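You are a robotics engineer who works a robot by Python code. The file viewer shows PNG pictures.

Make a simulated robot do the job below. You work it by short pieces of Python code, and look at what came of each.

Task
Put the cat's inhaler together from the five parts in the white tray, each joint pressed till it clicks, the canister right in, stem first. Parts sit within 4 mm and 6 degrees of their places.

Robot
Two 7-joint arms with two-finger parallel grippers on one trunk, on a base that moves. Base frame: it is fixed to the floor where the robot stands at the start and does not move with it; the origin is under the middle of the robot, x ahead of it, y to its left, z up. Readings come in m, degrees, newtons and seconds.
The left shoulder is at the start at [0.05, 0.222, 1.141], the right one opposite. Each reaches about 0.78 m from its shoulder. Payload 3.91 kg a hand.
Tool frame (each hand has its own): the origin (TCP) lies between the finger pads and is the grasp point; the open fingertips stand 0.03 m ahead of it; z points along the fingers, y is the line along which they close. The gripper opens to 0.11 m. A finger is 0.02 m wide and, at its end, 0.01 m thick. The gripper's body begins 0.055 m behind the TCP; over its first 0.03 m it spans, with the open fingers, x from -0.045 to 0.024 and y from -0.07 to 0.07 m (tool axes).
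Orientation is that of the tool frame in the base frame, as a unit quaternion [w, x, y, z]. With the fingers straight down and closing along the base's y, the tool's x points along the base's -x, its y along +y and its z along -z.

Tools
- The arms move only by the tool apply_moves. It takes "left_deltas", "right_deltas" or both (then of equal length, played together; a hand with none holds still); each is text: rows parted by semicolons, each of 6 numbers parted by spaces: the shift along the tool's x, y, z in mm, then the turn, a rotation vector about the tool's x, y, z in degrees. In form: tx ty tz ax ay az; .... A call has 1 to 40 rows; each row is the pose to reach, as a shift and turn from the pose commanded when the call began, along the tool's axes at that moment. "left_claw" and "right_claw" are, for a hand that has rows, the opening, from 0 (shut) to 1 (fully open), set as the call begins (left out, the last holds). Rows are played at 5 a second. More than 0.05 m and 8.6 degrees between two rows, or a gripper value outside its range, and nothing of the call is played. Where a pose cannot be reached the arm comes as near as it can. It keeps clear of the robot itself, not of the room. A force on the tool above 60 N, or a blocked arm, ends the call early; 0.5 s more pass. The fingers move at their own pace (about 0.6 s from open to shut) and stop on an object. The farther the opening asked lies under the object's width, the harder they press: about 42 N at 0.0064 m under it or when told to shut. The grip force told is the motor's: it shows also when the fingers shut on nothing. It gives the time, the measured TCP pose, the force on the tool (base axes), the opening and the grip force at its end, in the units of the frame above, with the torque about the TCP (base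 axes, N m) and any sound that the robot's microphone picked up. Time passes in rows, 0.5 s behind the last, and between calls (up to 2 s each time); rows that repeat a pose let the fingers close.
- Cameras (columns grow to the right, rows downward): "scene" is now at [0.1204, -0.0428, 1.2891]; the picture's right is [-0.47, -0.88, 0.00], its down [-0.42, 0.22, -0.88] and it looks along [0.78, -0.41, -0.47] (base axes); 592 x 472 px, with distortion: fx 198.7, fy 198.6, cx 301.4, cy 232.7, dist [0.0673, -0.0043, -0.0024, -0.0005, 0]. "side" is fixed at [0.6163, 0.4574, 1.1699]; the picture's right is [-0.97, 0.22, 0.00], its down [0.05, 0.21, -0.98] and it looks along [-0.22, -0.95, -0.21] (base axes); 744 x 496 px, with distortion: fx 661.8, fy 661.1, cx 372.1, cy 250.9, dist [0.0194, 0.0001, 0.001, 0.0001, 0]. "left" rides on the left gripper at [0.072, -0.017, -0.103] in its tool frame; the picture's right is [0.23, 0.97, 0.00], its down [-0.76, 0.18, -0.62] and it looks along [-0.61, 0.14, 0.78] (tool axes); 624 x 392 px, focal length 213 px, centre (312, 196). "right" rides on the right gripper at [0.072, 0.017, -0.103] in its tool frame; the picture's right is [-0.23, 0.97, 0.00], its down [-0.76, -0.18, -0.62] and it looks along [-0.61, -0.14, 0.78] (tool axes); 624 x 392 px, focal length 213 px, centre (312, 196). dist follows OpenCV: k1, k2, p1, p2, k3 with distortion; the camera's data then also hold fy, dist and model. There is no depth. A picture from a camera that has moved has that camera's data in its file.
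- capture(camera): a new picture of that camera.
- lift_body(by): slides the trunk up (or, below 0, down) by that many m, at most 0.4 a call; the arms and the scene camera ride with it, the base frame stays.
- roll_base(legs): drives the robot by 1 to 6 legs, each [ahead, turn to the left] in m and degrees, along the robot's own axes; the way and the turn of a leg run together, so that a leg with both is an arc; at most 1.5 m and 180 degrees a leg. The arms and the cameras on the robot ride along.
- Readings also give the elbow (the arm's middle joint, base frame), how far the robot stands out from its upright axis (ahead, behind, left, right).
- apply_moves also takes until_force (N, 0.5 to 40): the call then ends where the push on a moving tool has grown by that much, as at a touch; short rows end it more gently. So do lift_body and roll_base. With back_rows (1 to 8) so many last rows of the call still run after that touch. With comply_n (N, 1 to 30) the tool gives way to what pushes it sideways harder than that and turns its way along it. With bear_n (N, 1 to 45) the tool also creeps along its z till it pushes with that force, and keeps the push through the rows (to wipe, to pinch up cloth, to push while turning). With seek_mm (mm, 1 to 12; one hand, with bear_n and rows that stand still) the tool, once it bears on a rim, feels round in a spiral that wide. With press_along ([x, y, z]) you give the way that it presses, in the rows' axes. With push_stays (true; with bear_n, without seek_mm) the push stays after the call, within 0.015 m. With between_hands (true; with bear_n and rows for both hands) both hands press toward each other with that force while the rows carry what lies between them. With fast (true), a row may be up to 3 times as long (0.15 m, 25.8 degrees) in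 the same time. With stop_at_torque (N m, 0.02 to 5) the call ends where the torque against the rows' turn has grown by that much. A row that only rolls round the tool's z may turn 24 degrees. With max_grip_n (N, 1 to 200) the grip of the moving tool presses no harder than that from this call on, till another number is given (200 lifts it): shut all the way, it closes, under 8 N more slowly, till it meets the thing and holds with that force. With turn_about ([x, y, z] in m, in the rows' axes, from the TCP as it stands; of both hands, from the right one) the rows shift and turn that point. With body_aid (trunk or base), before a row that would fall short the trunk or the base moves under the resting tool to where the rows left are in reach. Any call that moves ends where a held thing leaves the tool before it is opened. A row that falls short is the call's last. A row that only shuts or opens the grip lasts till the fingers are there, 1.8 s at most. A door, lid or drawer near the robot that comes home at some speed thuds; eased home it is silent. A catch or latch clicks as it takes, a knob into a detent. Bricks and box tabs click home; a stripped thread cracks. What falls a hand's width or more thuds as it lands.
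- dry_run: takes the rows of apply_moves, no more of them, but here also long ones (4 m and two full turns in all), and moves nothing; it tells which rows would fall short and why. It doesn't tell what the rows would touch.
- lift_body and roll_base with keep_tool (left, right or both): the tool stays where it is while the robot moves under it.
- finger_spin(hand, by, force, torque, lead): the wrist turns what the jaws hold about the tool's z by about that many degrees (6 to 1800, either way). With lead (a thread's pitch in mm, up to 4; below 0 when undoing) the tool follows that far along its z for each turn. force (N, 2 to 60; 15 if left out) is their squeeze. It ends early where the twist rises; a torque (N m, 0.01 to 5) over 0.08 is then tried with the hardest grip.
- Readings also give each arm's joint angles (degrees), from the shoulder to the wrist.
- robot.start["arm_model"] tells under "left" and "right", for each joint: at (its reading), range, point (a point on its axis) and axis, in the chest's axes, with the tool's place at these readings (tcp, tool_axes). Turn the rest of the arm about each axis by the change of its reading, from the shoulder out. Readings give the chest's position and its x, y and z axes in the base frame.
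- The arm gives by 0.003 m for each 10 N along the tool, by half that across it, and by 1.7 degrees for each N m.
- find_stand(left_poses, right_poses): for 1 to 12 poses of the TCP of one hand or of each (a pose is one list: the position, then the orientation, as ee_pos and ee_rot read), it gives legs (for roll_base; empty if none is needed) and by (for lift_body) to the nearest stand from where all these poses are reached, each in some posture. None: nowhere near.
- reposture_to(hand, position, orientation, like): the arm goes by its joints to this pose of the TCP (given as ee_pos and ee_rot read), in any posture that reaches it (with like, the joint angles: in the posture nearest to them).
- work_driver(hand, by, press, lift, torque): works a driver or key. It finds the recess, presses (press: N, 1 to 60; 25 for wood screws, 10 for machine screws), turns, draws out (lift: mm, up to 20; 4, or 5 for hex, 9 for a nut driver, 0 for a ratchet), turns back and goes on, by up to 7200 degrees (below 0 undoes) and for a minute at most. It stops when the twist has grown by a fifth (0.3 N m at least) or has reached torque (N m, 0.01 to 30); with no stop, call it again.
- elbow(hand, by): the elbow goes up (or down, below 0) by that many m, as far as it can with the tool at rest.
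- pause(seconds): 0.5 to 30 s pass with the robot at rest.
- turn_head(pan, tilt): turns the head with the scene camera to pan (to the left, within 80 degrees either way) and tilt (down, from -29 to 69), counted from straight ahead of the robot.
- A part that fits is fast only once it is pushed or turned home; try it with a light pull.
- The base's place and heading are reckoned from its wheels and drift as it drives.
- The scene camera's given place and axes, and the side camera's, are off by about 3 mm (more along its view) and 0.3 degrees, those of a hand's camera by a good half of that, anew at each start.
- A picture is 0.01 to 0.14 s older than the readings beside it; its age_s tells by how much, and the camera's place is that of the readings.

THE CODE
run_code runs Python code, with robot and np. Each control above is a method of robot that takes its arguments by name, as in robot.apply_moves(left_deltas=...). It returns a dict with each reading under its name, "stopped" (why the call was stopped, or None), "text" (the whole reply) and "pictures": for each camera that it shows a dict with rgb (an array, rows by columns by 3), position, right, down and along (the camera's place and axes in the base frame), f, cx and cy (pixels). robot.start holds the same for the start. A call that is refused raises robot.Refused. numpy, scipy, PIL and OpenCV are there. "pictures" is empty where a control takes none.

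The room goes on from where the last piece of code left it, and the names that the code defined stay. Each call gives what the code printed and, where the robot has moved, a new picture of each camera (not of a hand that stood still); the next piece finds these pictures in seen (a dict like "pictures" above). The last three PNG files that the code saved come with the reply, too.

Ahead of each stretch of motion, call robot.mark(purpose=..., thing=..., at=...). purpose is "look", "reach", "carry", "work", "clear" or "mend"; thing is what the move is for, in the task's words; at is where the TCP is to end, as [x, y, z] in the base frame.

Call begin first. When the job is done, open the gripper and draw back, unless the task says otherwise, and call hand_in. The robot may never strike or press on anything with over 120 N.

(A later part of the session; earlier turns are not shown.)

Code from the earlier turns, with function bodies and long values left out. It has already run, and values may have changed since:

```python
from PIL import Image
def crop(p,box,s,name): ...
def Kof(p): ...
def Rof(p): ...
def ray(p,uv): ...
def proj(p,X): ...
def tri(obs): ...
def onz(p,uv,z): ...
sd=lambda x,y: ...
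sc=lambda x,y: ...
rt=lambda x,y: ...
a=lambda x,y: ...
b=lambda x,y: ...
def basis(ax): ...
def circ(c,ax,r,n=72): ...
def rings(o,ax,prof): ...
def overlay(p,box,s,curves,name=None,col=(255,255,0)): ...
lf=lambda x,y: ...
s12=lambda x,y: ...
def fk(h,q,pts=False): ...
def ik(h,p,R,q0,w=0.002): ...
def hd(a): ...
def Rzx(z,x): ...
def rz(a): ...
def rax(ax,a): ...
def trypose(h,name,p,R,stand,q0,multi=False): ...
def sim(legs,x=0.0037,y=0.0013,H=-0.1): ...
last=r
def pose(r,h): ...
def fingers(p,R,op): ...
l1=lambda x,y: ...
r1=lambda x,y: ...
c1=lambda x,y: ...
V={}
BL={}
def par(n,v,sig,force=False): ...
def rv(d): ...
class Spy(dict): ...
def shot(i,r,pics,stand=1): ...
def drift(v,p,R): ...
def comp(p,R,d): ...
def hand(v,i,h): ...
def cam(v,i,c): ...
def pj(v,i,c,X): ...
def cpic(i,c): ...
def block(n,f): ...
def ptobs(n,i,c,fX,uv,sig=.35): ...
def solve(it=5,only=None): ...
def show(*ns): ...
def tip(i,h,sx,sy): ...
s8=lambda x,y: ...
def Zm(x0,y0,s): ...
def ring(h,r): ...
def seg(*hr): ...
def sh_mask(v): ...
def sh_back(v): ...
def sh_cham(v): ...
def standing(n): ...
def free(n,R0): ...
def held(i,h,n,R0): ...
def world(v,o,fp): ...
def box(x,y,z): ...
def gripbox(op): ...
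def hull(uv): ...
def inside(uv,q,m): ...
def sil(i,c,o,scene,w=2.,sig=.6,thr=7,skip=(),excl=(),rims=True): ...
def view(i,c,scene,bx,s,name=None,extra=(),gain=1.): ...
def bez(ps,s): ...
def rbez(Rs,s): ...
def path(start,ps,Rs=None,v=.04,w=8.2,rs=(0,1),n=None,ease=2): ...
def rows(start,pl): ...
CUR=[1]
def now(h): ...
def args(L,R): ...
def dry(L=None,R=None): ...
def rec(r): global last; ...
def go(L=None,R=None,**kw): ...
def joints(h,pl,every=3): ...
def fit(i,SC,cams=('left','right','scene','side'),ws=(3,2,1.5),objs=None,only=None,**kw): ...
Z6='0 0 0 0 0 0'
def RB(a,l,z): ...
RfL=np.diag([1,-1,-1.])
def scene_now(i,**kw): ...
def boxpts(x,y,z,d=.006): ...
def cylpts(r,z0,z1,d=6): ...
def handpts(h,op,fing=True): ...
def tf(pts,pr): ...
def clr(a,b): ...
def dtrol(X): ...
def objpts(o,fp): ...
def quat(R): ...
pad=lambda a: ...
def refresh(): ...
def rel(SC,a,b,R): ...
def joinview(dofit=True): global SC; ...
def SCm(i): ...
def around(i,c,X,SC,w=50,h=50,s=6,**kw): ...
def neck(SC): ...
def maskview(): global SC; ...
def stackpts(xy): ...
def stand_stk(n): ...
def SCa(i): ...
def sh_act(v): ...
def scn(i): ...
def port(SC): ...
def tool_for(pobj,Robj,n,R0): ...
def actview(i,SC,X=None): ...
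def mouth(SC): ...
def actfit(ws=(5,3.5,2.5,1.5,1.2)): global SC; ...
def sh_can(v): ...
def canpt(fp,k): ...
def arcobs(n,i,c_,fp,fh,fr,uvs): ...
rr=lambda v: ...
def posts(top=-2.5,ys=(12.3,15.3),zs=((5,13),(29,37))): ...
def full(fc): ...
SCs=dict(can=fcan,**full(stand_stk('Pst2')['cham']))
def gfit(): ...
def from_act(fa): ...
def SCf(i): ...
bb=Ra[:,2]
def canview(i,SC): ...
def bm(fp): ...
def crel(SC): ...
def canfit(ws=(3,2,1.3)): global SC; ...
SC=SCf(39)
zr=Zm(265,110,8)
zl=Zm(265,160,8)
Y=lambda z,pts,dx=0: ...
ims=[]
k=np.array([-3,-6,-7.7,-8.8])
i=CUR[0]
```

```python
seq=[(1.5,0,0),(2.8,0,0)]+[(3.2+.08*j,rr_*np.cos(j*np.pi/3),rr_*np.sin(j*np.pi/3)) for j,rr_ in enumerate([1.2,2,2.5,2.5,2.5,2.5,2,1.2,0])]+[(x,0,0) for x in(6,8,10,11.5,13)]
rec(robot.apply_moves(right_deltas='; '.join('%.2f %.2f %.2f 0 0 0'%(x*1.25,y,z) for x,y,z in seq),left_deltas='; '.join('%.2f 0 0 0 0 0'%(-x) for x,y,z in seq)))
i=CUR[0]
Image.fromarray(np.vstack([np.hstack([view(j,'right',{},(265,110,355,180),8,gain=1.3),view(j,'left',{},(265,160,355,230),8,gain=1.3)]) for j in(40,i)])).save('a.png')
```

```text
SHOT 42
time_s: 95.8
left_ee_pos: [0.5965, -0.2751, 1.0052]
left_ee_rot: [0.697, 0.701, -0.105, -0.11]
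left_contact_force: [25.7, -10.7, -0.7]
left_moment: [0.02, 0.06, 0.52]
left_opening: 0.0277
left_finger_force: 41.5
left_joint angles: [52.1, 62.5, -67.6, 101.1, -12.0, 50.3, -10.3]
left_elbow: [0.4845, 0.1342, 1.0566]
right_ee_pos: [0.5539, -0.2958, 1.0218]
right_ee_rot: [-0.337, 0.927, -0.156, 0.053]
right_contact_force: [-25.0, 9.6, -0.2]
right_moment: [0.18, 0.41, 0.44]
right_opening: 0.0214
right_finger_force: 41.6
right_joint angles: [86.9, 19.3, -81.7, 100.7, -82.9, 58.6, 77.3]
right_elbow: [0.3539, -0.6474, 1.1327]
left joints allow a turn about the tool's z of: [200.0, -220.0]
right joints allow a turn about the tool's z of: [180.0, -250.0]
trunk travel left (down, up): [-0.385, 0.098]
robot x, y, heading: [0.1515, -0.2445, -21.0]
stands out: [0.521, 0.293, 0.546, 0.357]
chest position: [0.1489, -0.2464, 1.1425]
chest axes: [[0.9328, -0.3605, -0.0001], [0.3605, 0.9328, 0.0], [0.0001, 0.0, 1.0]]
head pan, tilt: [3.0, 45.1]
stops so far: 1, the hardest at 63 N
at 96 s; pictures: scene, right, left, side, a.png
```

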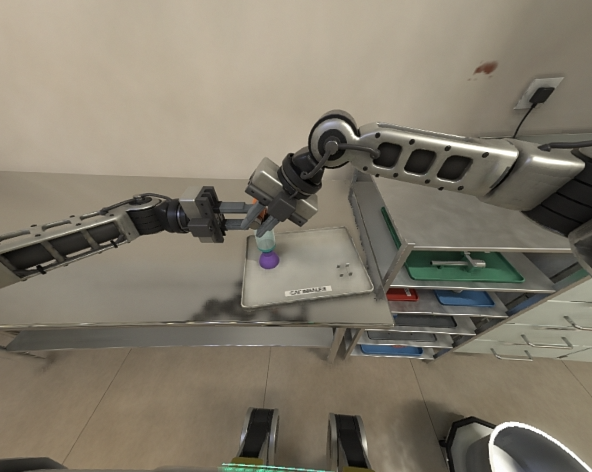

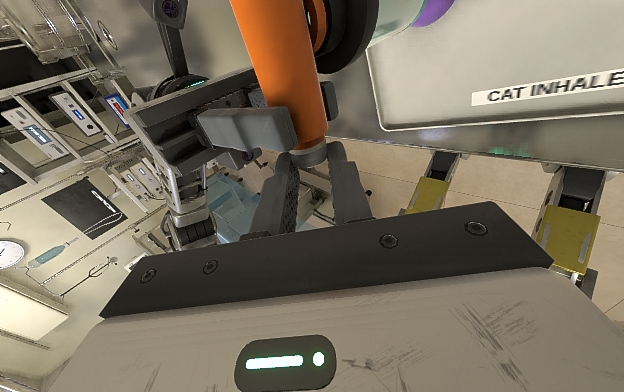

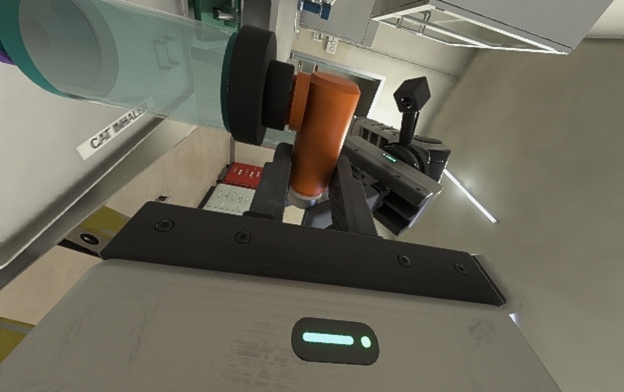

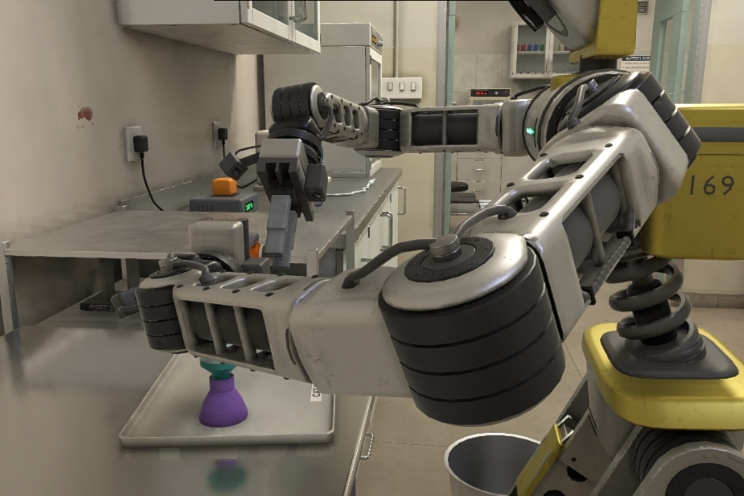

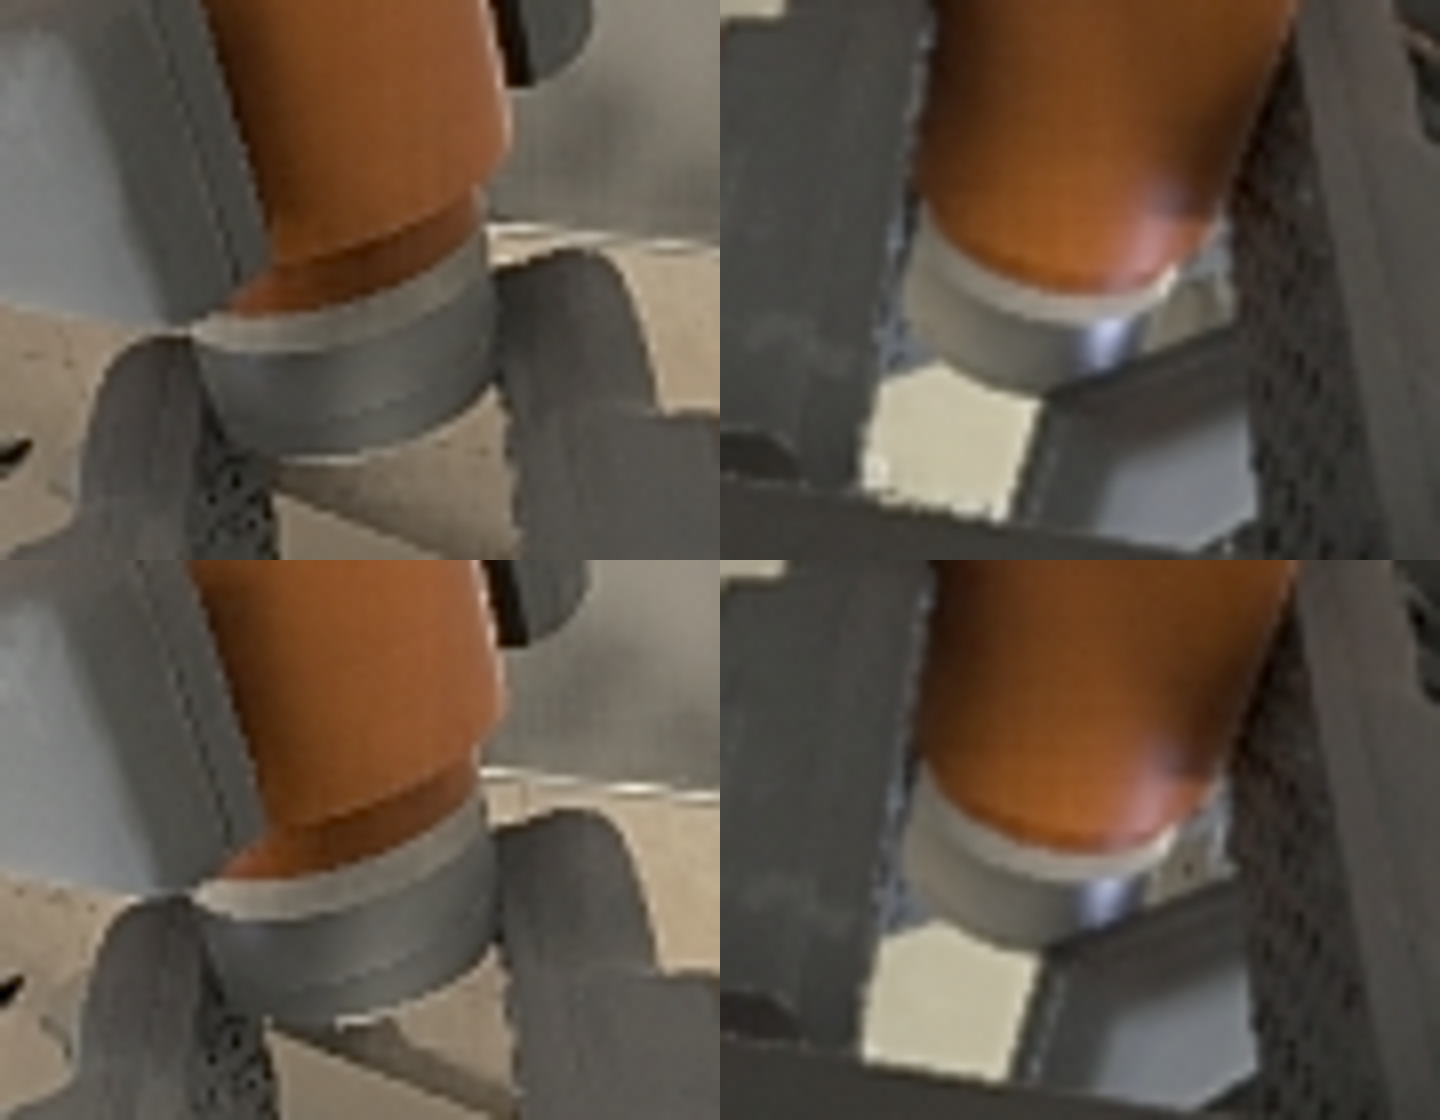

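```python
k=np.array([-3.5,-7.5,-10.2])
rec(robot.apply_moves(right_deltas='; '.join('%.2f 0 0 0 0 0'%(x*1.25) for x in k),left_deltas='; '.join('%.2f 0 0 0 0 0'%(-x) for x in k)))
print(now('right')[1].T@last['right_contact_force'])
hp,hR=now('right');pR=RB(.34,-.10,1.09)
robot.mark(purpose='clear',thing='the canister',at=list(pR))
rec(robot.apply_moves(right_deltas=Z6,right_claw=.38))
i=CUR[0]
Image.fromarray(np.vstack([np.hstack([view(j,'right',{},(265,110,355,180),8,gain=1.3),view(j,'left',{},(265,160,355,230),8,gain=1.3)]) for j in(40,i)])).save('a.png')
SC=SCf(i);print(SC['mask'](V))
```

```text
SHOT 43
time_s: 96.8
left_ee_pos: [0.5962, -0.278, 1.0067]
left_ee_rot: [0.696, 0.698, -0.119, -0.122]
left_contact_force: [2.3, -0.2, 0.1]
left_moment: [-0.02, 0.0, 0.06]
left_opening: 0.0277
left_finger_force: 41.6
left_joint angles: [52.9, 61.1, -67.9, 99.4, -12.7, 52.7, -9.7]
left_elbow: [0.4894, 0.1314, 1.0562]
right_ee_pos: [0.553, -0.299, 1.0218]
right_ee_rot: [-0.335, 0.925, -0.167, 0.066]
right_contact_force: [-0.7, 0.2, -0.9]
right_moment: [0.01, 0.16, -0.03]
right_opening: 0.0214
right_finger_force: 41.8
right_joint angles: [87.3, 20.0, -82.3, 102.7, -85.6, 57.7, 80.6]
right_elbow: [0.3521, -0.6553, 1.1298]
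left joints allow a turn about the tool's z of: [200.0, -220.0]
right joints allow a turn about the tool's z of: [90.0, -250.0]
trunk travel left (down, up): [-0.385, 0.098]
robot x, y, heading: [0.1515, -0.2445, -21.0]
stands out: [0.525, 0.293, 0.542, 0.361]
chest position: [0.149, -0.2464, 1.1425]
chest axes: [[0.9328, -0.3605, -0.0001], [0.3605, 0.9328, 0.0], [0.0001, 0.0, 1.0]]
head pan, tilt: [3.0, 45.1]
stops so far: 1, the hardest at 63 N
[-0.7368  0.618   0.6444]
SHOT 44
time_s: 97.3
left_ee_pos: [0.5962, -0.2779, 1.0045]
left_ee_rot: [0.695, 0.698, -0.121, -0.122]
left_contact_force: [0.0, 1.3, 0.8]
left_mean force: [1.26, 0.13, 0.89]
left_moment: [0.02, -0.12, 0.05]
left_opening: 0.0277
left_finger_force: 42.0
left_joint angles: [52.9, 61.1, -68.0, 99.5, -12.9, 52.8, -9.7]
left_elbow: [0.4903, 0.1317, 1.0504]
right_ee_pos: [0.5543, -0.2981, 1.0246]
right_ee_rot: [-0.334, 0.925, -0.167, 0.071]
right_contact_force: [-0.2, 0.1, -0.2]
right_mean force: [-1.14, 0.23, -0.94]
right_moment: [-0.01, -0.05, 0.02]
right_opening: 0.0416
right_finger_force: 0.0
right_joint angles: [87.4, 20.0, -82.3, 102.7, -85.9, 57.6, 80.6]
right_elbow: [0.3555, -0.6514, 1.1332]
right joints allow a turn about the tool's z of: [90.0, -250.0]
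trunk travel left (down, up): [-0.385, 0.098]
robot x, y, heading: [0.1515, -0.2445, -21.0]
stands out: [0.525, 0.293, 0.542, 0.361]
chest position: [0.1489, -0.2464, 1.1425]
chest axes: [[0.9328, -0.3605, 0.0], [0.3605, 0.9328, 0.0], [0.0, 0.0, 1.0]]
head pan, tilt: [3.0, 45.1]
stops so far: 1, the hardest at 63 N
(array([ 0.6252, -0.3094,  0.804 ]), array([[ 1.    , -0.001 ,  0.0013],
       [ 0.001 ,  1.    , -0.0038],
       [-0.0013,  0.0038,  1.    ]]))
at 97 s; pictures: scene, right, left, side, a.png
```

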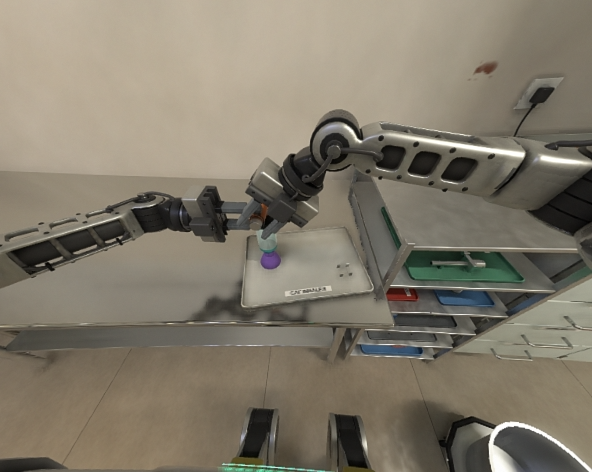

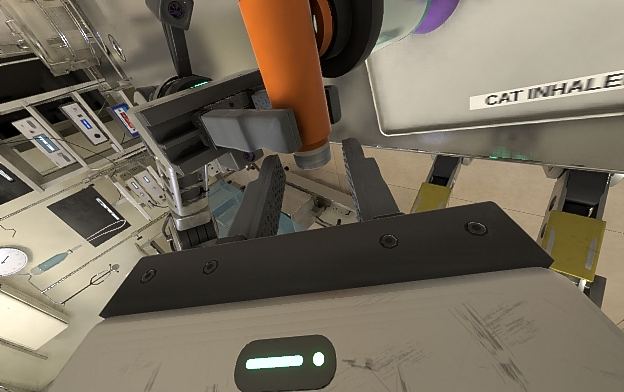

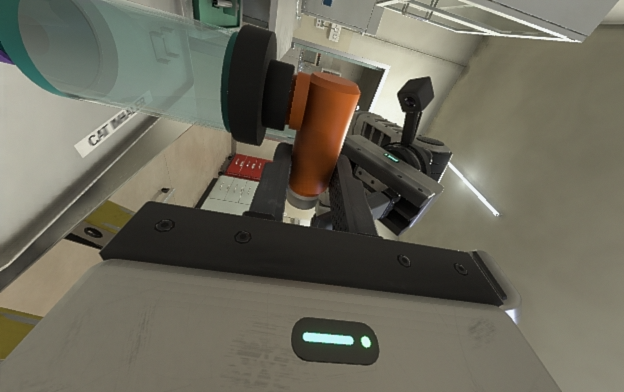

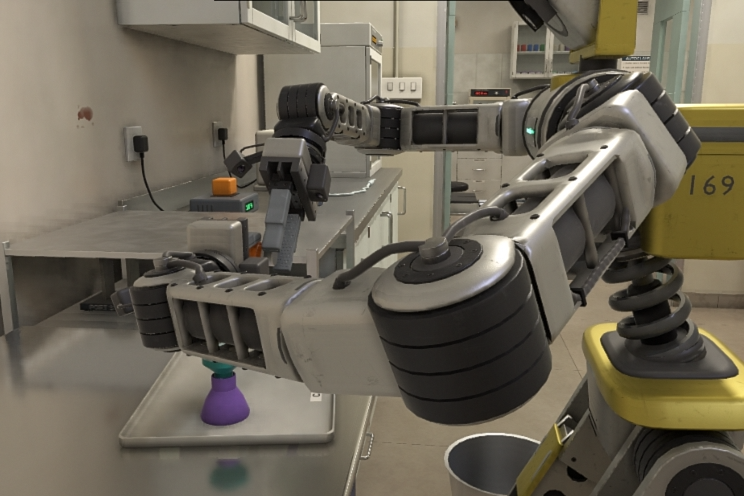

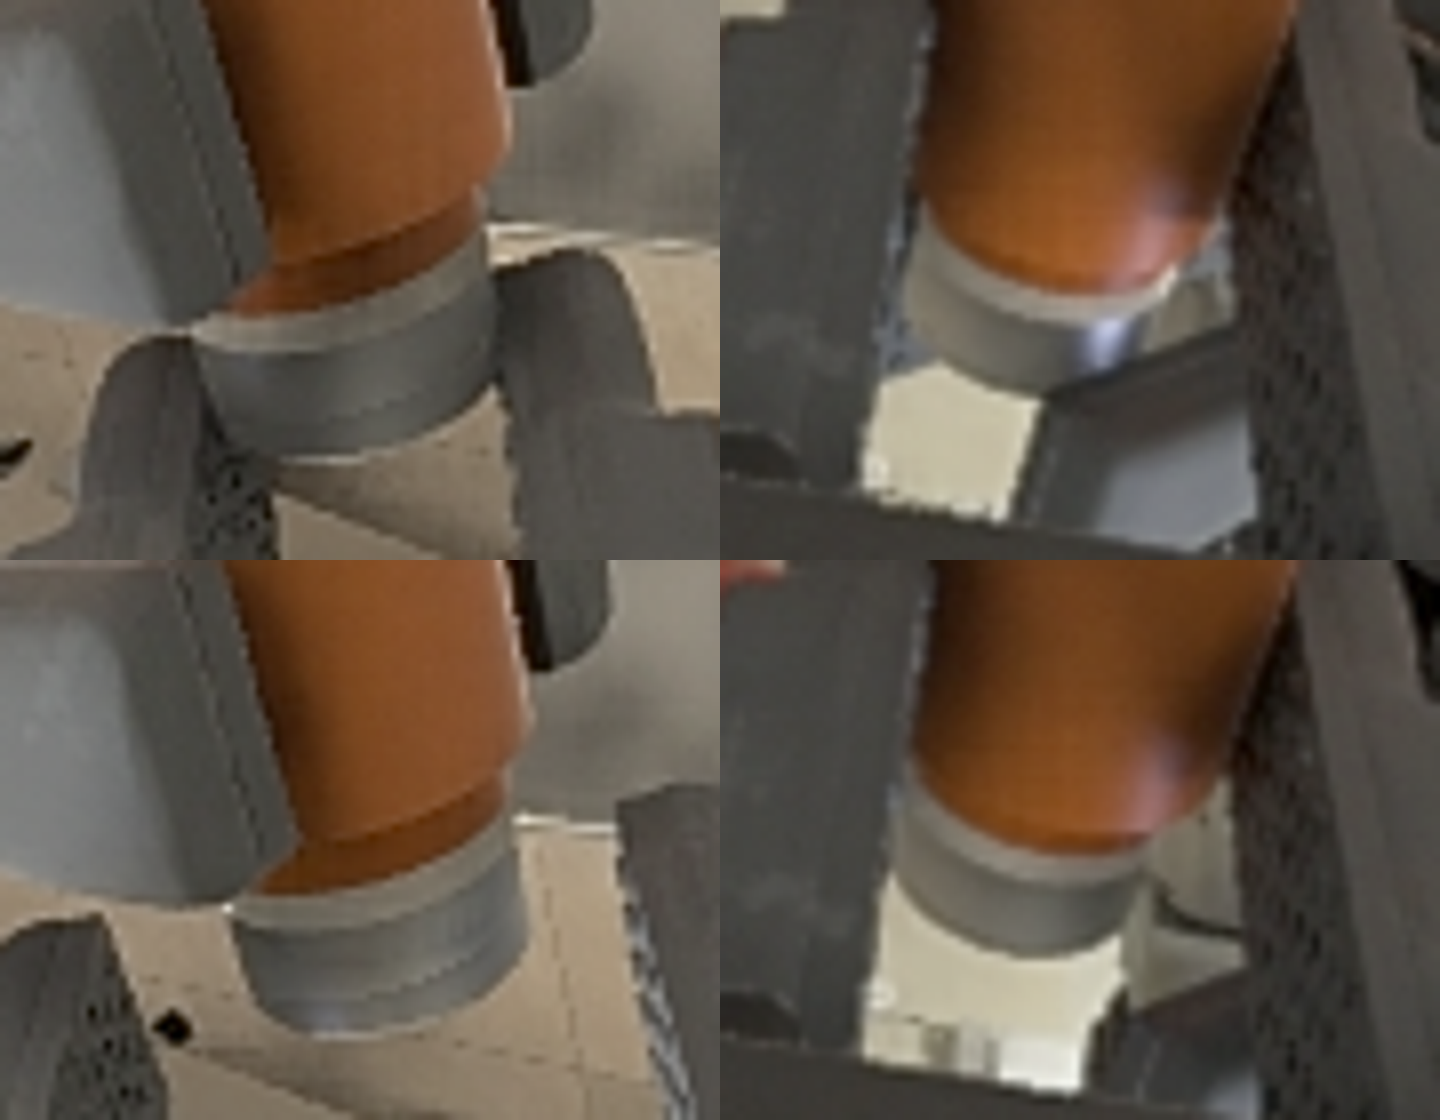

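```python
refresh();i=CUR[0]
par('nleft%d'%i,np.zeros(6),[.8]*3+[.08]*3,True);par('nright%d'%i,np.zeros(6),[1]*3+[.1]*3,True)
par('Cin',[.8,0,67.2,0,0,0],[1,1,1.5,1.5,1.5,.1],True)
def inbarrel(fa,n='Cin'):
    def f(v):
        p,R=fa(v);return p+R@v[n][:3]/1e3,R@RfL@rv(v[n][3:6])
    return f
SC=SCf(i);SC['can']=inbarrel(SC['act'])
arcobs('rim',i,'right',SC['act'],lambda v:v['Sact'][2],lambda v:v['Sact'][0]-.1,Y(zr,[(305,842),(360,832),(420,808),(470,782),(520,748)]))
arcobs('lab0',i,'right',SC['can'],lambda v:v['Lcan'][0],lambda v:11.7,Y(zr,[(250,928),(310,932),(380,916),(450,886),(505,843)]))
solve(3,['nleft%d'%i,'nright%d'%i,'Cin'])
for w in(3,2,1.3):
    for c_ in('right','left'):
        for o in('act','back','can'): sil(i,c_,o,SC,w=w)
    solve(3,['nleft%d'%i,'nright%d'%i,'Cin'])
show('nleft%d'%i,'nright%d'%i,'Cin');crel(SC);hp,hR=now('right');print(hR.T@(SC['can'](V)[0]-hp)*1e3)
Image.fromarray(np.hstack([view(i,'right',SC,(215,0,395,200),4.5,gain=1.2),view(i,'left',SC,(220,30,380,230),4.5,gain=1.2)])).save('a.png')
```

```text
nleft44 [-0.33  0.38  0.32  0.03 -0.    0.02] +- [0.63 0.63 0.63 0.08 0.08 0.07]
nright44 [ 0.49 -0.01  0.79 -0.05 -0.03  0.02] +- [0.63 0.63 0.65 0.09 0.1  0.09]
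Cin [ 0.98 -0.   67.49 -0.26 -1.81 -0.  ] +- [0.2  0.26 0.13 0.91 0.82 0.1 ]
mouth from can base (R tool axes) [17.8936 -0.5604 -0.4139] barrel axis [0.9998 0.0035 0.0194] can axis [ 0.9998 -0.0202 -0.0021]
in barrel frame: base [ 0.9831 -0.0039 17.8802] shoulder [ -0.4229  -0.2091 -26.5971]
[ 2.9045  2.051  23.3881]
at 97 s; pictures: a.png
```

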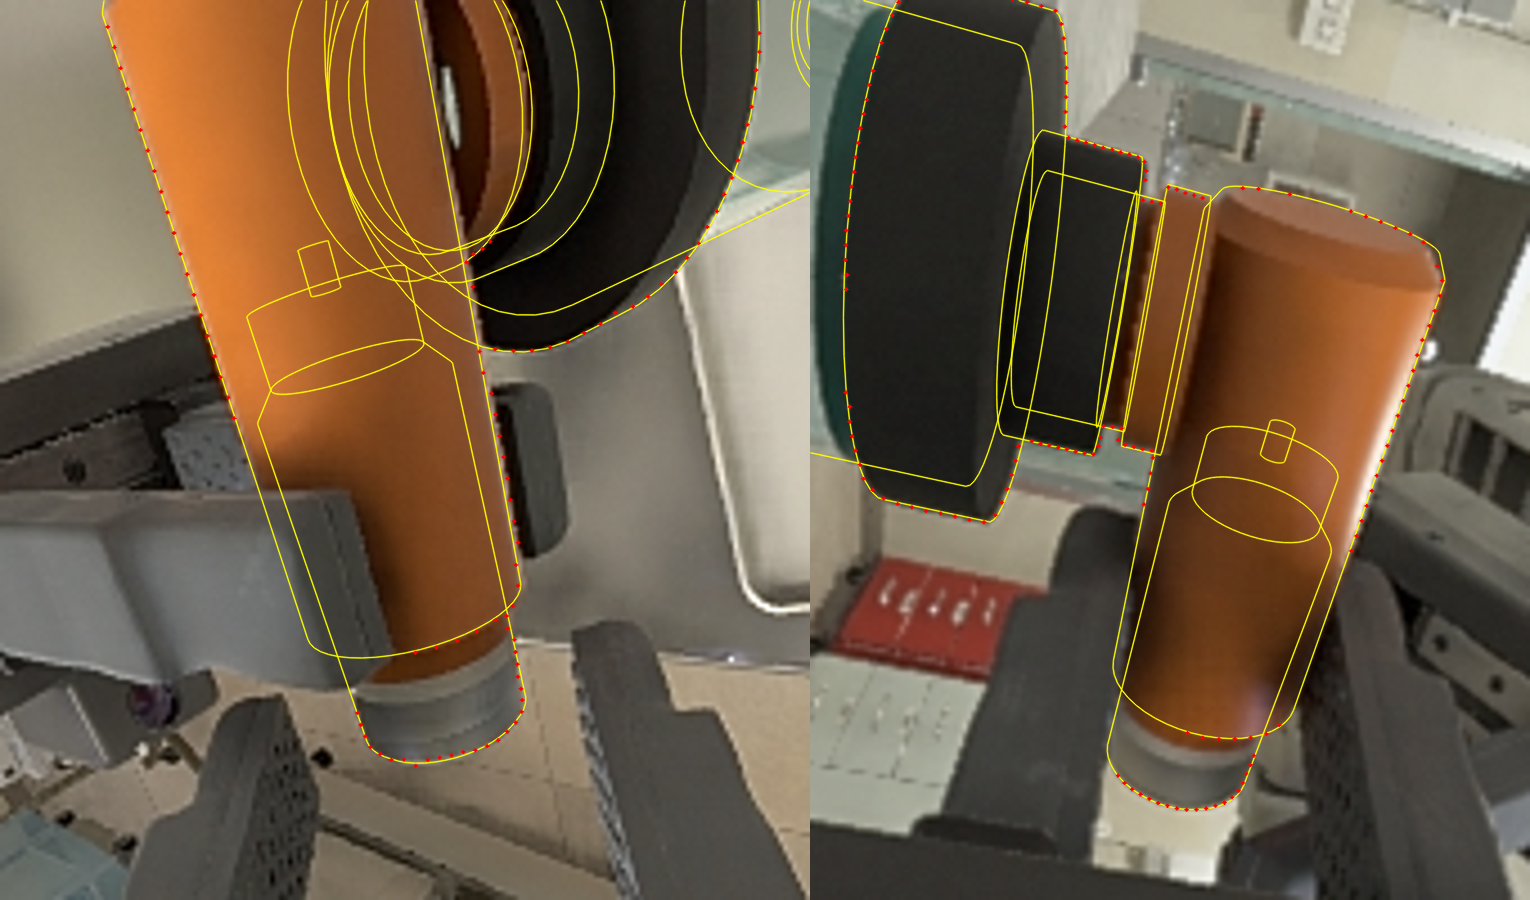

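```python
robot.mark(purpose='mend',thing='the canister',at=list(hp+bb*.05))
rec(robot.apply_moves(right_deltas='0.3 1.4 1.8 0 -1 0; 0.3 1.4 1.8 0 -1 0',right_claw=0))
if .02<last['right_opening']<.0245:
    rec(robot.apply_moves(right_deltas='; '.join('%g %.2f 0 0 0 0'%(-x,-.003*x) for x in(3,8,13,18,23,28,33,38,43,48,53)),until_force=6))
    par('Hc%d'%(CUR[0]-1),[3,.15,21.5,-.4,0,0],1,True);canfit()
```

```text
SHOT 45
time_s: 97.8
left_ee_pos: [0.5966, -0.2778, 1.0045]
left_ee_rot: [0.695, 0.698, -0.12, -0.123]
left_contact_force: [0.1, -0.2, 0.3]
left_moment: [-0.03, -0.02, 0.03]
left_opening: 0.0277
left_finger_force: 41.6
left_joint angles: [52.9, 61.1, -68.0, 99.4, -12.9, 52.8, -9.7]
left_elbow: [0.4903, 0.1317, 1.0504]
right_ee_pos: [0.552, -0.299, 1.0217]
right_ee_rot: [-0.336, 0.926, -0.162, 0.062]
right_contact_force: [-0.1, 1.0, 2.2]
right_moment: [0.0, -0.03, -0.01]
right_opening: 0.0217
right_finger_force: 42.4
right_joint angles: [87.0, 19.9, -82.0, 102.0, -84.6, 58.0, 79.1]
right_elbow: [0.3537, -0.6509, 1.1286]
right joints allow a turn about the tool's z of: [90.0, -250.0]
trunk travel left (down, up): [-0.385, 0.098]
robot x, y, heading: [0.1515, -0.2445, -21.0]
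stands out: [0.525, 0.293, 0.542, 0.36]
chest position: [0.1489, -0.2463, 1.1425]
chest axes: [[0.9328, -0.3605, 0.0], [0.3605, 0.9328, -0.0001], [0.0, 0.0001, 1.0]]
head pan, tilt: [3.0, 45.1]
stops so far: 1, the hardest at 63 N
SHOT 46
time_s: 100.4
left_ee_pos: [0.5962, -0.278, 1.0046]
left_ee_rot: [0.695, 0.698, -0.121, -0.123]
left_contact_force: [-0.2, -0.9, 0.9]
left_moment: [-0.02, -0.07, 0.0]
left_opening: 0.0277
left_finger_force: 42.2
left_joint angles: [52.9, 61.0, -68.0, 99.5, -12.9, 52.8, -9.7]
left_elbow: [0.4903, 0.1317, 1.0504]
right_ee_pos: [0.5033, -0.2816, 1.0203]
right_ee_rot: [-0.336, 0.926, -0.163, 0.06]
right_contact_force: [0.6, -0.7, 0.2]
right_moment: [0.03, 0.03, 0.0]
right_opening: 0.0217
right_finger_force: 42.1
right_joint angles: [87.7, 21.7, -83.2, 113.7, -90.2, 56.4, 90.9]
right_elbow: [0.3478, -0.6567, 1.1319]
right joints allow a turn about the tool's z of: [80.0, -260.0]
trunk travel left (down, up): [-0.385, 0.098]
robot x, y, heading: [0.1515, -0.2445, -21.0]
stands out: [0.525, 0.293, 0.542, 0.37]
chest position: [0.1489, -0.2464, 1.1425]
chest axes: [[0.9328, -0.3605, 0.0], [0.3605, 0.9328, 0.0], [0.0, 0.0, 1.0]]
head pan, tilt: [3.0, 45.1]
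stops so far: 1, the hardest at 63 N
Hc46 [ 3.79  0.21 21.26 -0.44  1.03  0.  ] +- [0.08 0.11 0.22 0.17 0.42 0.1 ]
nleft46 [-0.12 -0.31  0.16  0.05 -0.   -0.01] +- [0.43 0.26 0.47 0.08 0.08 0.08]
nright46 [ 0.78 -0.48  0.67  0.01 -0.01 -0.04] +- [0.4  0.49 0.34 0.1  0.1  0.1 ]
mouth from can base (R tool axes) [70.5218 -1.4951 -0.5296] barrel axis [ 1.      0.0049 -0.002 ] can axis [ 0.9998  0.0077 -0.0179]
in barrel frame: base [ 1.4727  1.1676 70.5146] shoulder [ 1.0056  1.7156 26.0204]
F tool [ 0.8035  0.2197 -0.4429]
at 100 s; pictures: scene, right, side, a.png, b.png
```

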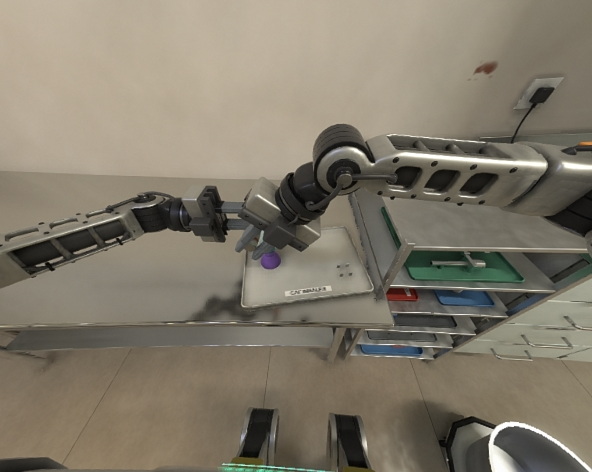

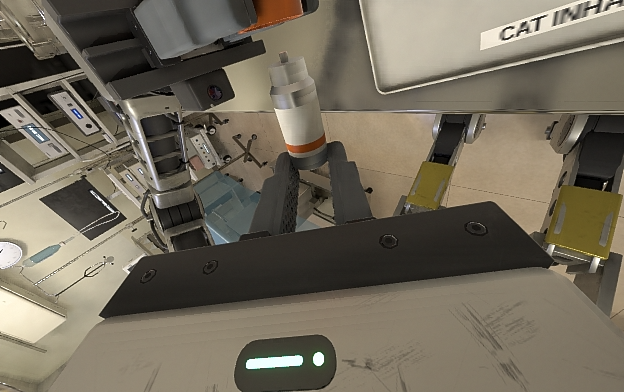

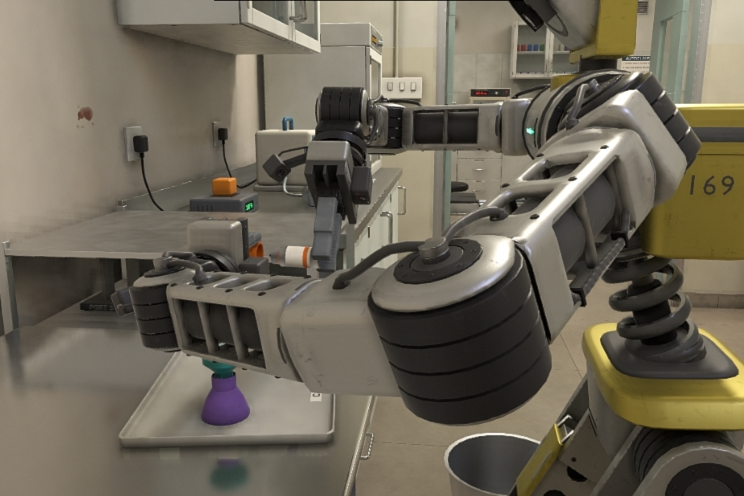

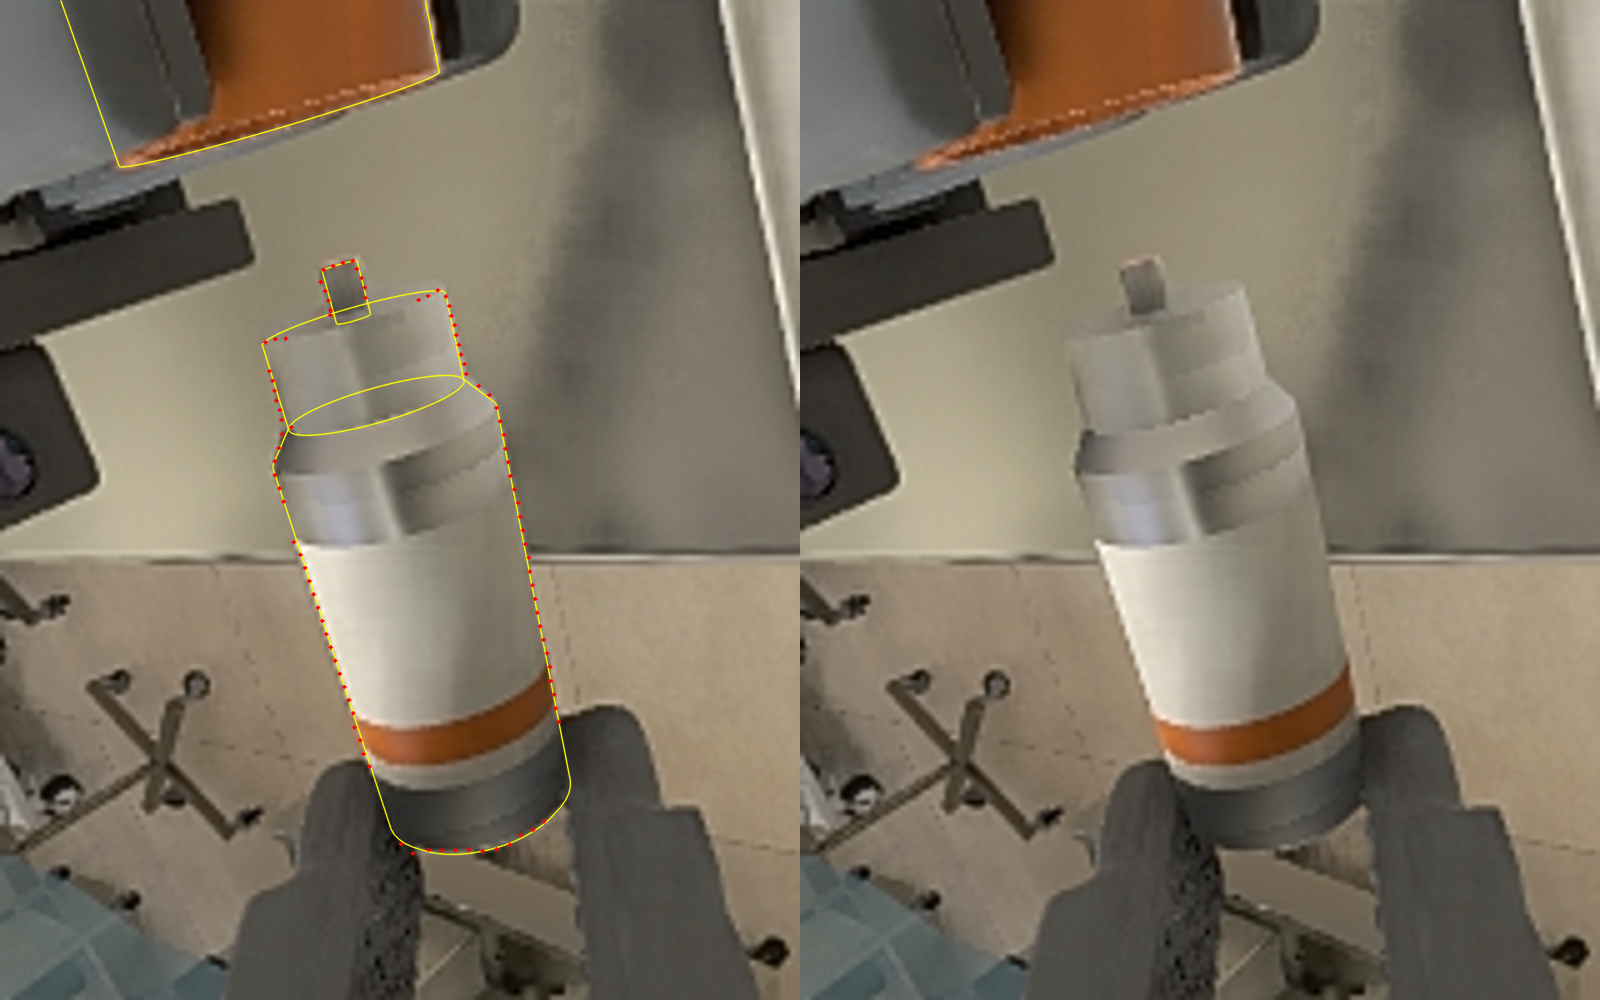

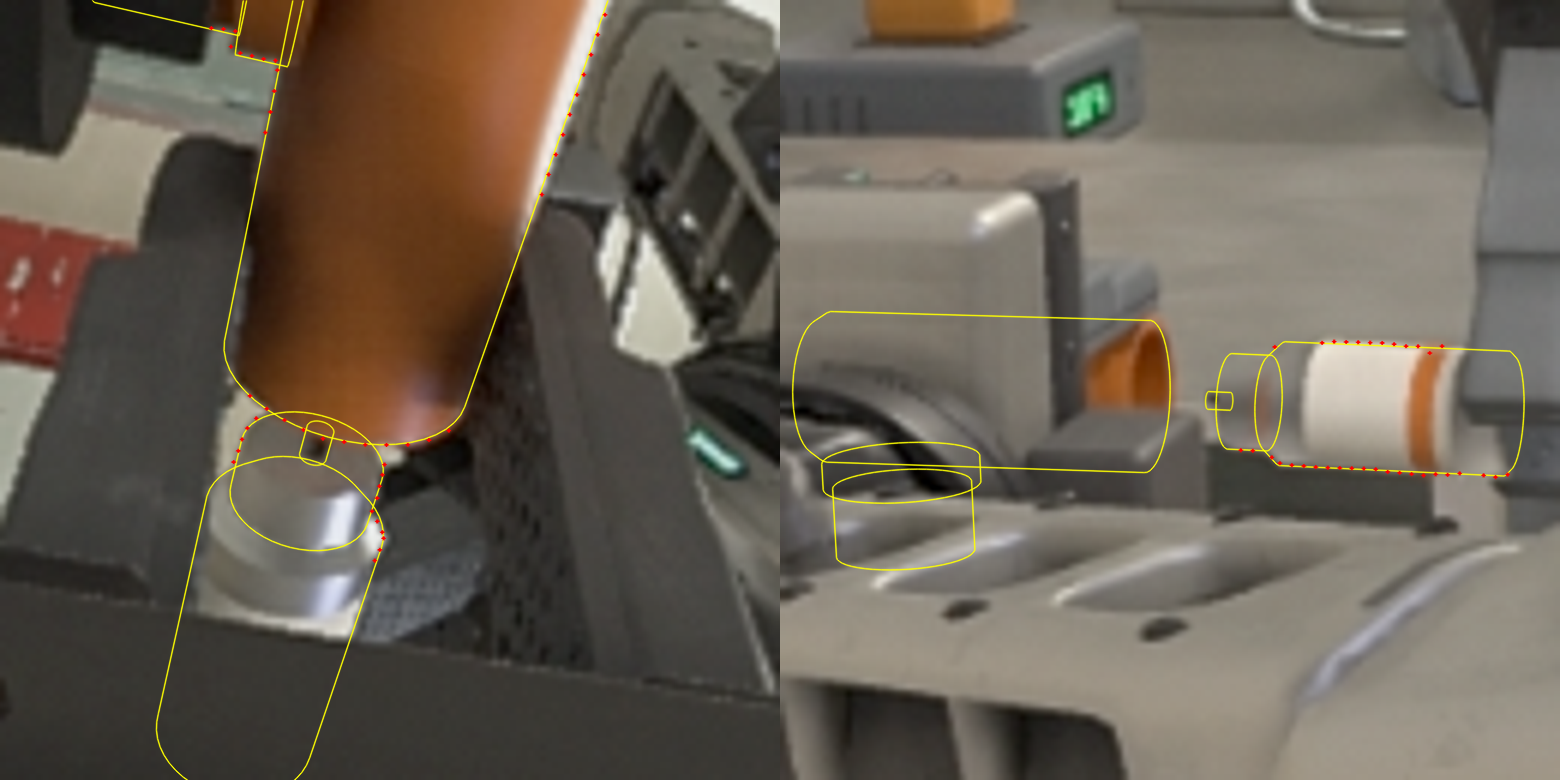

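```python
print(now('left'), now('right'))
print(last['text'])
```

```text
(array([ 0.5949, -0.2781,  1.0045]), array([[ 0.9404,  0.0031, -0.3401],
       [-0.3401, -0.0045, -0.9404],
       [-0.0045,  1.    , -0.0032]])) (array([ 0.5041, -0.2808,  1.0195]), array([[ 0.9397, -0.2614,  0.2203],
       [-0.3419, -0.7213,  0.6024],
       [ 0.0014, -0.6414, -0.7672]]))
time_s: 100.4
left_ee_pos: [0.5962, -0.278, 1.0046]
left_ee_rot: [0.695, 0.698, -0.121, -0.123]
left_contact_force: [-0.2, -0.9, 0.9]
left_moment: [-0.02, -0.07, 0.0]
left_opening: 0.0277
left_finger_force: 42.2
left_joint angles: [52.9, 61.0, -68.0, 99.5, -12.9, 52.8, -9.7]
left_elbow: [0.4903, 0.1317, 1.0504]
right_ee_pos: [0.5033, -0.2816, 1.0203]
right_ee_rot: [-0.336, 0.926, -0.163, 0.06]
right_contact_force: [0.6, -0.7, 0.2]
right_moment: [0.03, 0.03, 0.0]
right_opening: 0.0217
right_finger_force: 42.1
right_joint angles: [87.7, 21.7, -83.2, 113.7, -90.2, 56.4, 90.9]
right_elbow: [0.3478, -0.6567, 1.1319]
right joints allow a turn about the tool's z of: [80.0, -260.0]
trunk travel left (down, up): [-0.385, 0.098]
robot x, y, heading: [0.1515, -0.2445, -21.0]
stands out: [0.525, 0.293, 0.542, 0.37]
chest position: [0.1489, -0.2464, 1.1425]
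chest axes: [[0.9328, -0.3605, 0.0], [0.3605, 0.9328, 0.0], [0.0, 0.0, 1.0]]
head pan, tilt: [3.0, 45.1]
stops so far: 1, the hardest at 63 N
at 100 s; pictures: none, as the robot has not moved
```

```python
crel(SC);canview(CUR[0],SC)
```

```text
mouth from can base (R tool axes) [70.5218 -1.4951 -0.5296] barrel axis [ 1.      0.0049 -0.002 ] can axis [ 0.9998  0.0077 -0.0179]
in barrel frame: base [ 1.4727  1.1676 70.5146] shoulder [ 1.0056  1.7156 26.0204]
at 100 s; pictures: a.png, b.png
```

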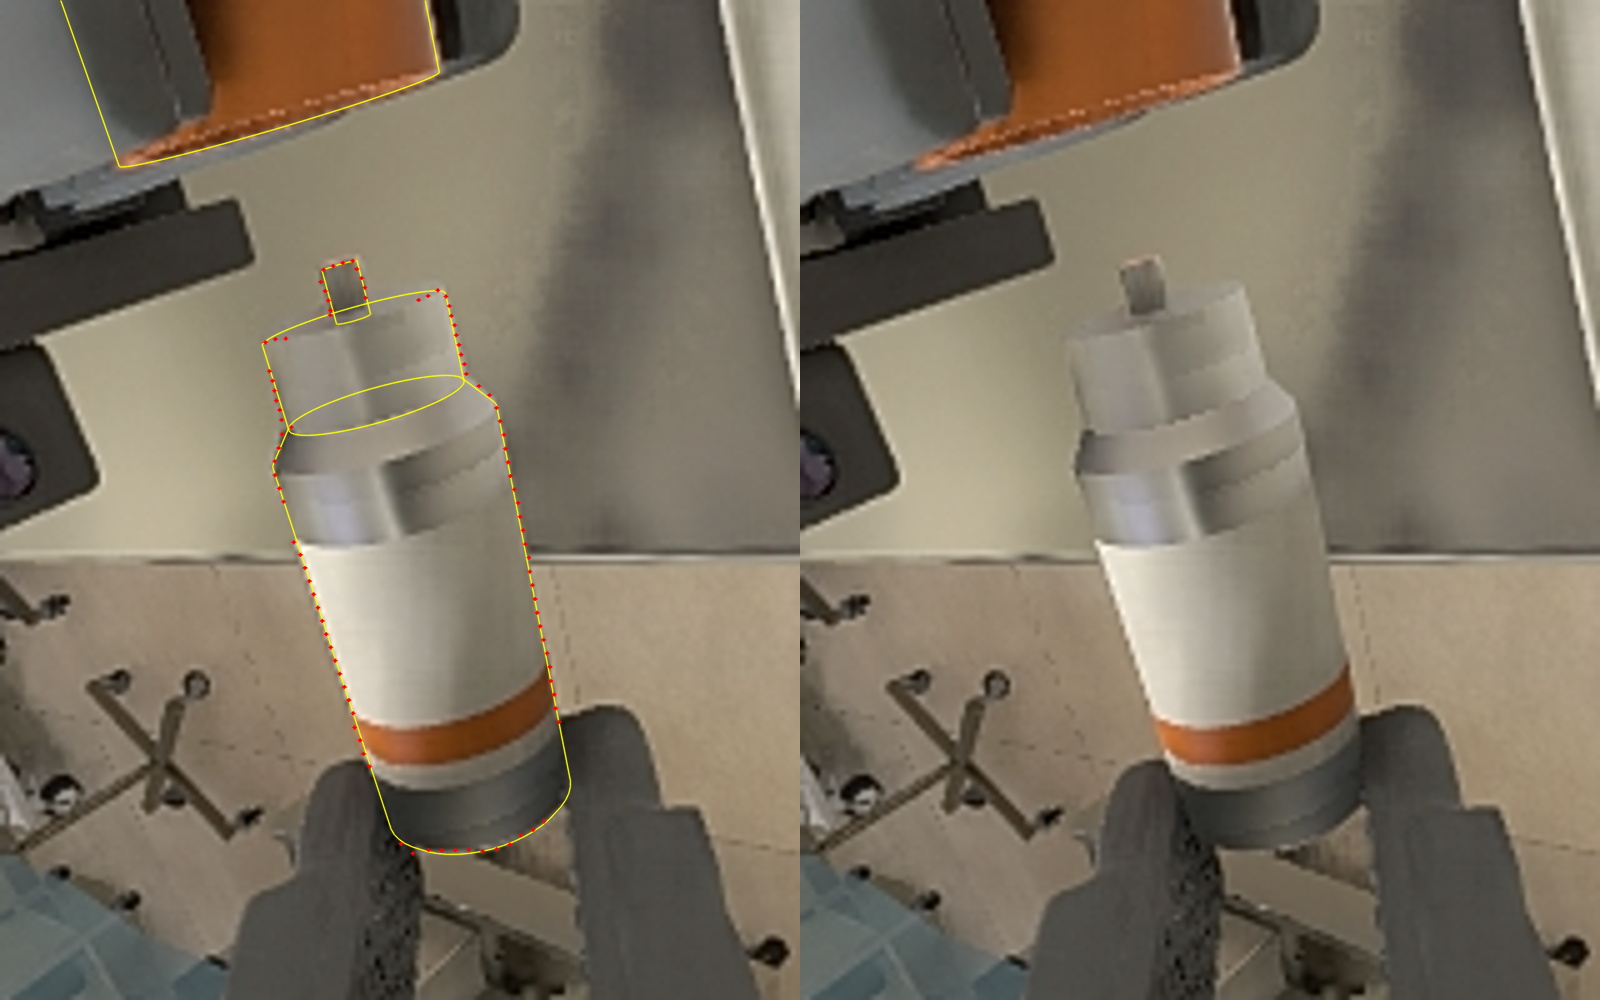

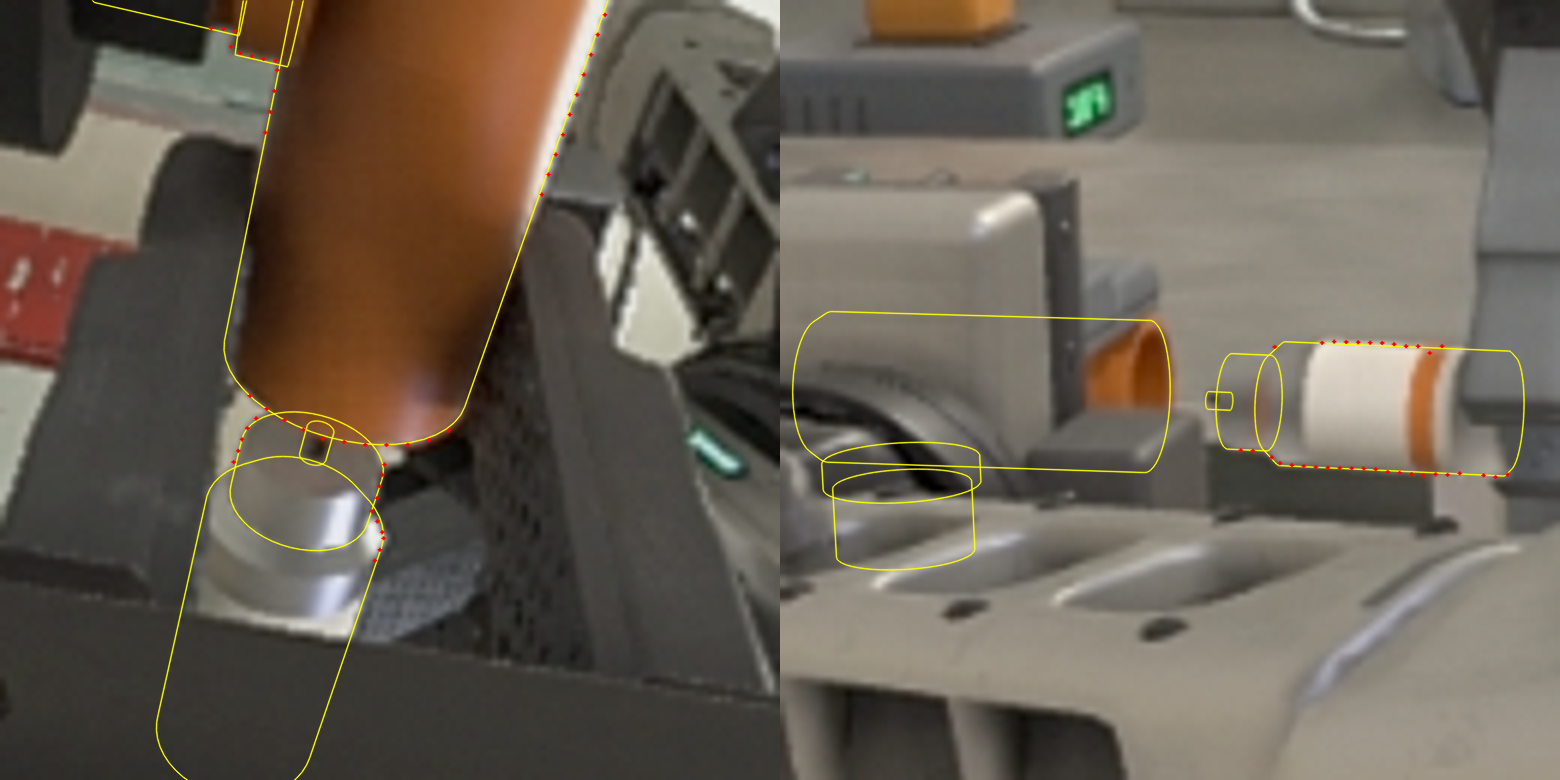

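```python
out=[]
for i in range(0,47):
    try:
        S_=scn(i) if i<=30 else SCf(i) if i>=35 else None
        if S_ is None: S_=SCf(36)
        p,R=S_['act'](V)
    except Exception as e:
        print(i,e);continue
    for c in('left','right','scene','side'):
        try: C=cam(V,i,c)
        except Exception as e: continue
        cp=C[0]
        for nm,o,ax in(('barrel',p+R[:,2]*.0496,R[:,2]),('mouthp',p+R[:,0]*.0325,R[:,0])):
            d=cp-o;dist=np.linalg.norm(d);ang=np.degrees(np.arccos(d@ax/dist));u=pj(V,i,c,o)[0]
            if ang<45: out.append((nm,i,c,round(ang,1),round(dist,3),u.round()))
for o in sorted(out,key=lambda t:(t[0],t[3])): print(o)
```

```text
('barrel', 27, 'scene', np.float64(41.5), np.float64(0.394), array([251., 209.]))
('barrel', 42, 'scene', np.float64(42.4), np.float64(0.412), array([255., 219.]))
('barrel', 40, 'scene', np.float64(42.7), np.float64(0.411), array([256., 219.]))
('barrel', 41, 'scene', np.float64(43.0), np.float64(0.413), array([257., 218.]))
('barrel', 39, 'scene', np.float64(43.1), np.float64(0.412), array([256., 219.]))
('barrel', 43, 'scene', np.float64(43.2), np.float64(0.412), array([256., 219.]))
('barrel', 45, 'scene', np.float64(43.4), np.float64(0.412), array([256., 220.]))
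('barrel', 35, 'scene', np.float64(43.5), np.float64(0.409), array([256., 219.]))
('barrel', 44, 'scene', np.float64(43.5), np.float64(0.411), array([256., 220.]))
('barrel', 46, 'scene', np.float64(43.5), np.float64(0.411), array([256., 220.]))
('barrel', 37, 'scene', np.float64(43.6), np.float64(0.41), array([256., 220.]))
('barrel', 38, 'scene', np.float64(43.6), np.float64(0.411), array([257., 220.]))
('barrel', 30, 'scene', np.float64(43.7), np.float64(0.41), array([256., 220.]))
('barrel', 31, 'scene', np.float64(43.7), np.float64(0.41), array([257., 220.]))
('barrel', 32, 'scene', np.float64(43.7), np.float64(0.41), array([257., 220.]))
('barrel', 33, 'scene', np.float64(43.7), np.float64(0.41), array([256., 220.]))
('barrel', 34, 'scene', np.float64(43.7), np.float64(0.41), array([257., 220.]))
('barrel', 36, 'scene', np.float64(43.7), np.float64(0.41), array([256., 220.]))
('barrel', 29, 'scene', np.float64(43.9), np.float64(0.411), array([256., 220.]))
('barrel', 28, 'scene', np.float64(44.3), np.float64(0.41), array([252., 220.]))
at 100 s; pictures: none, as the robot has not moved
```

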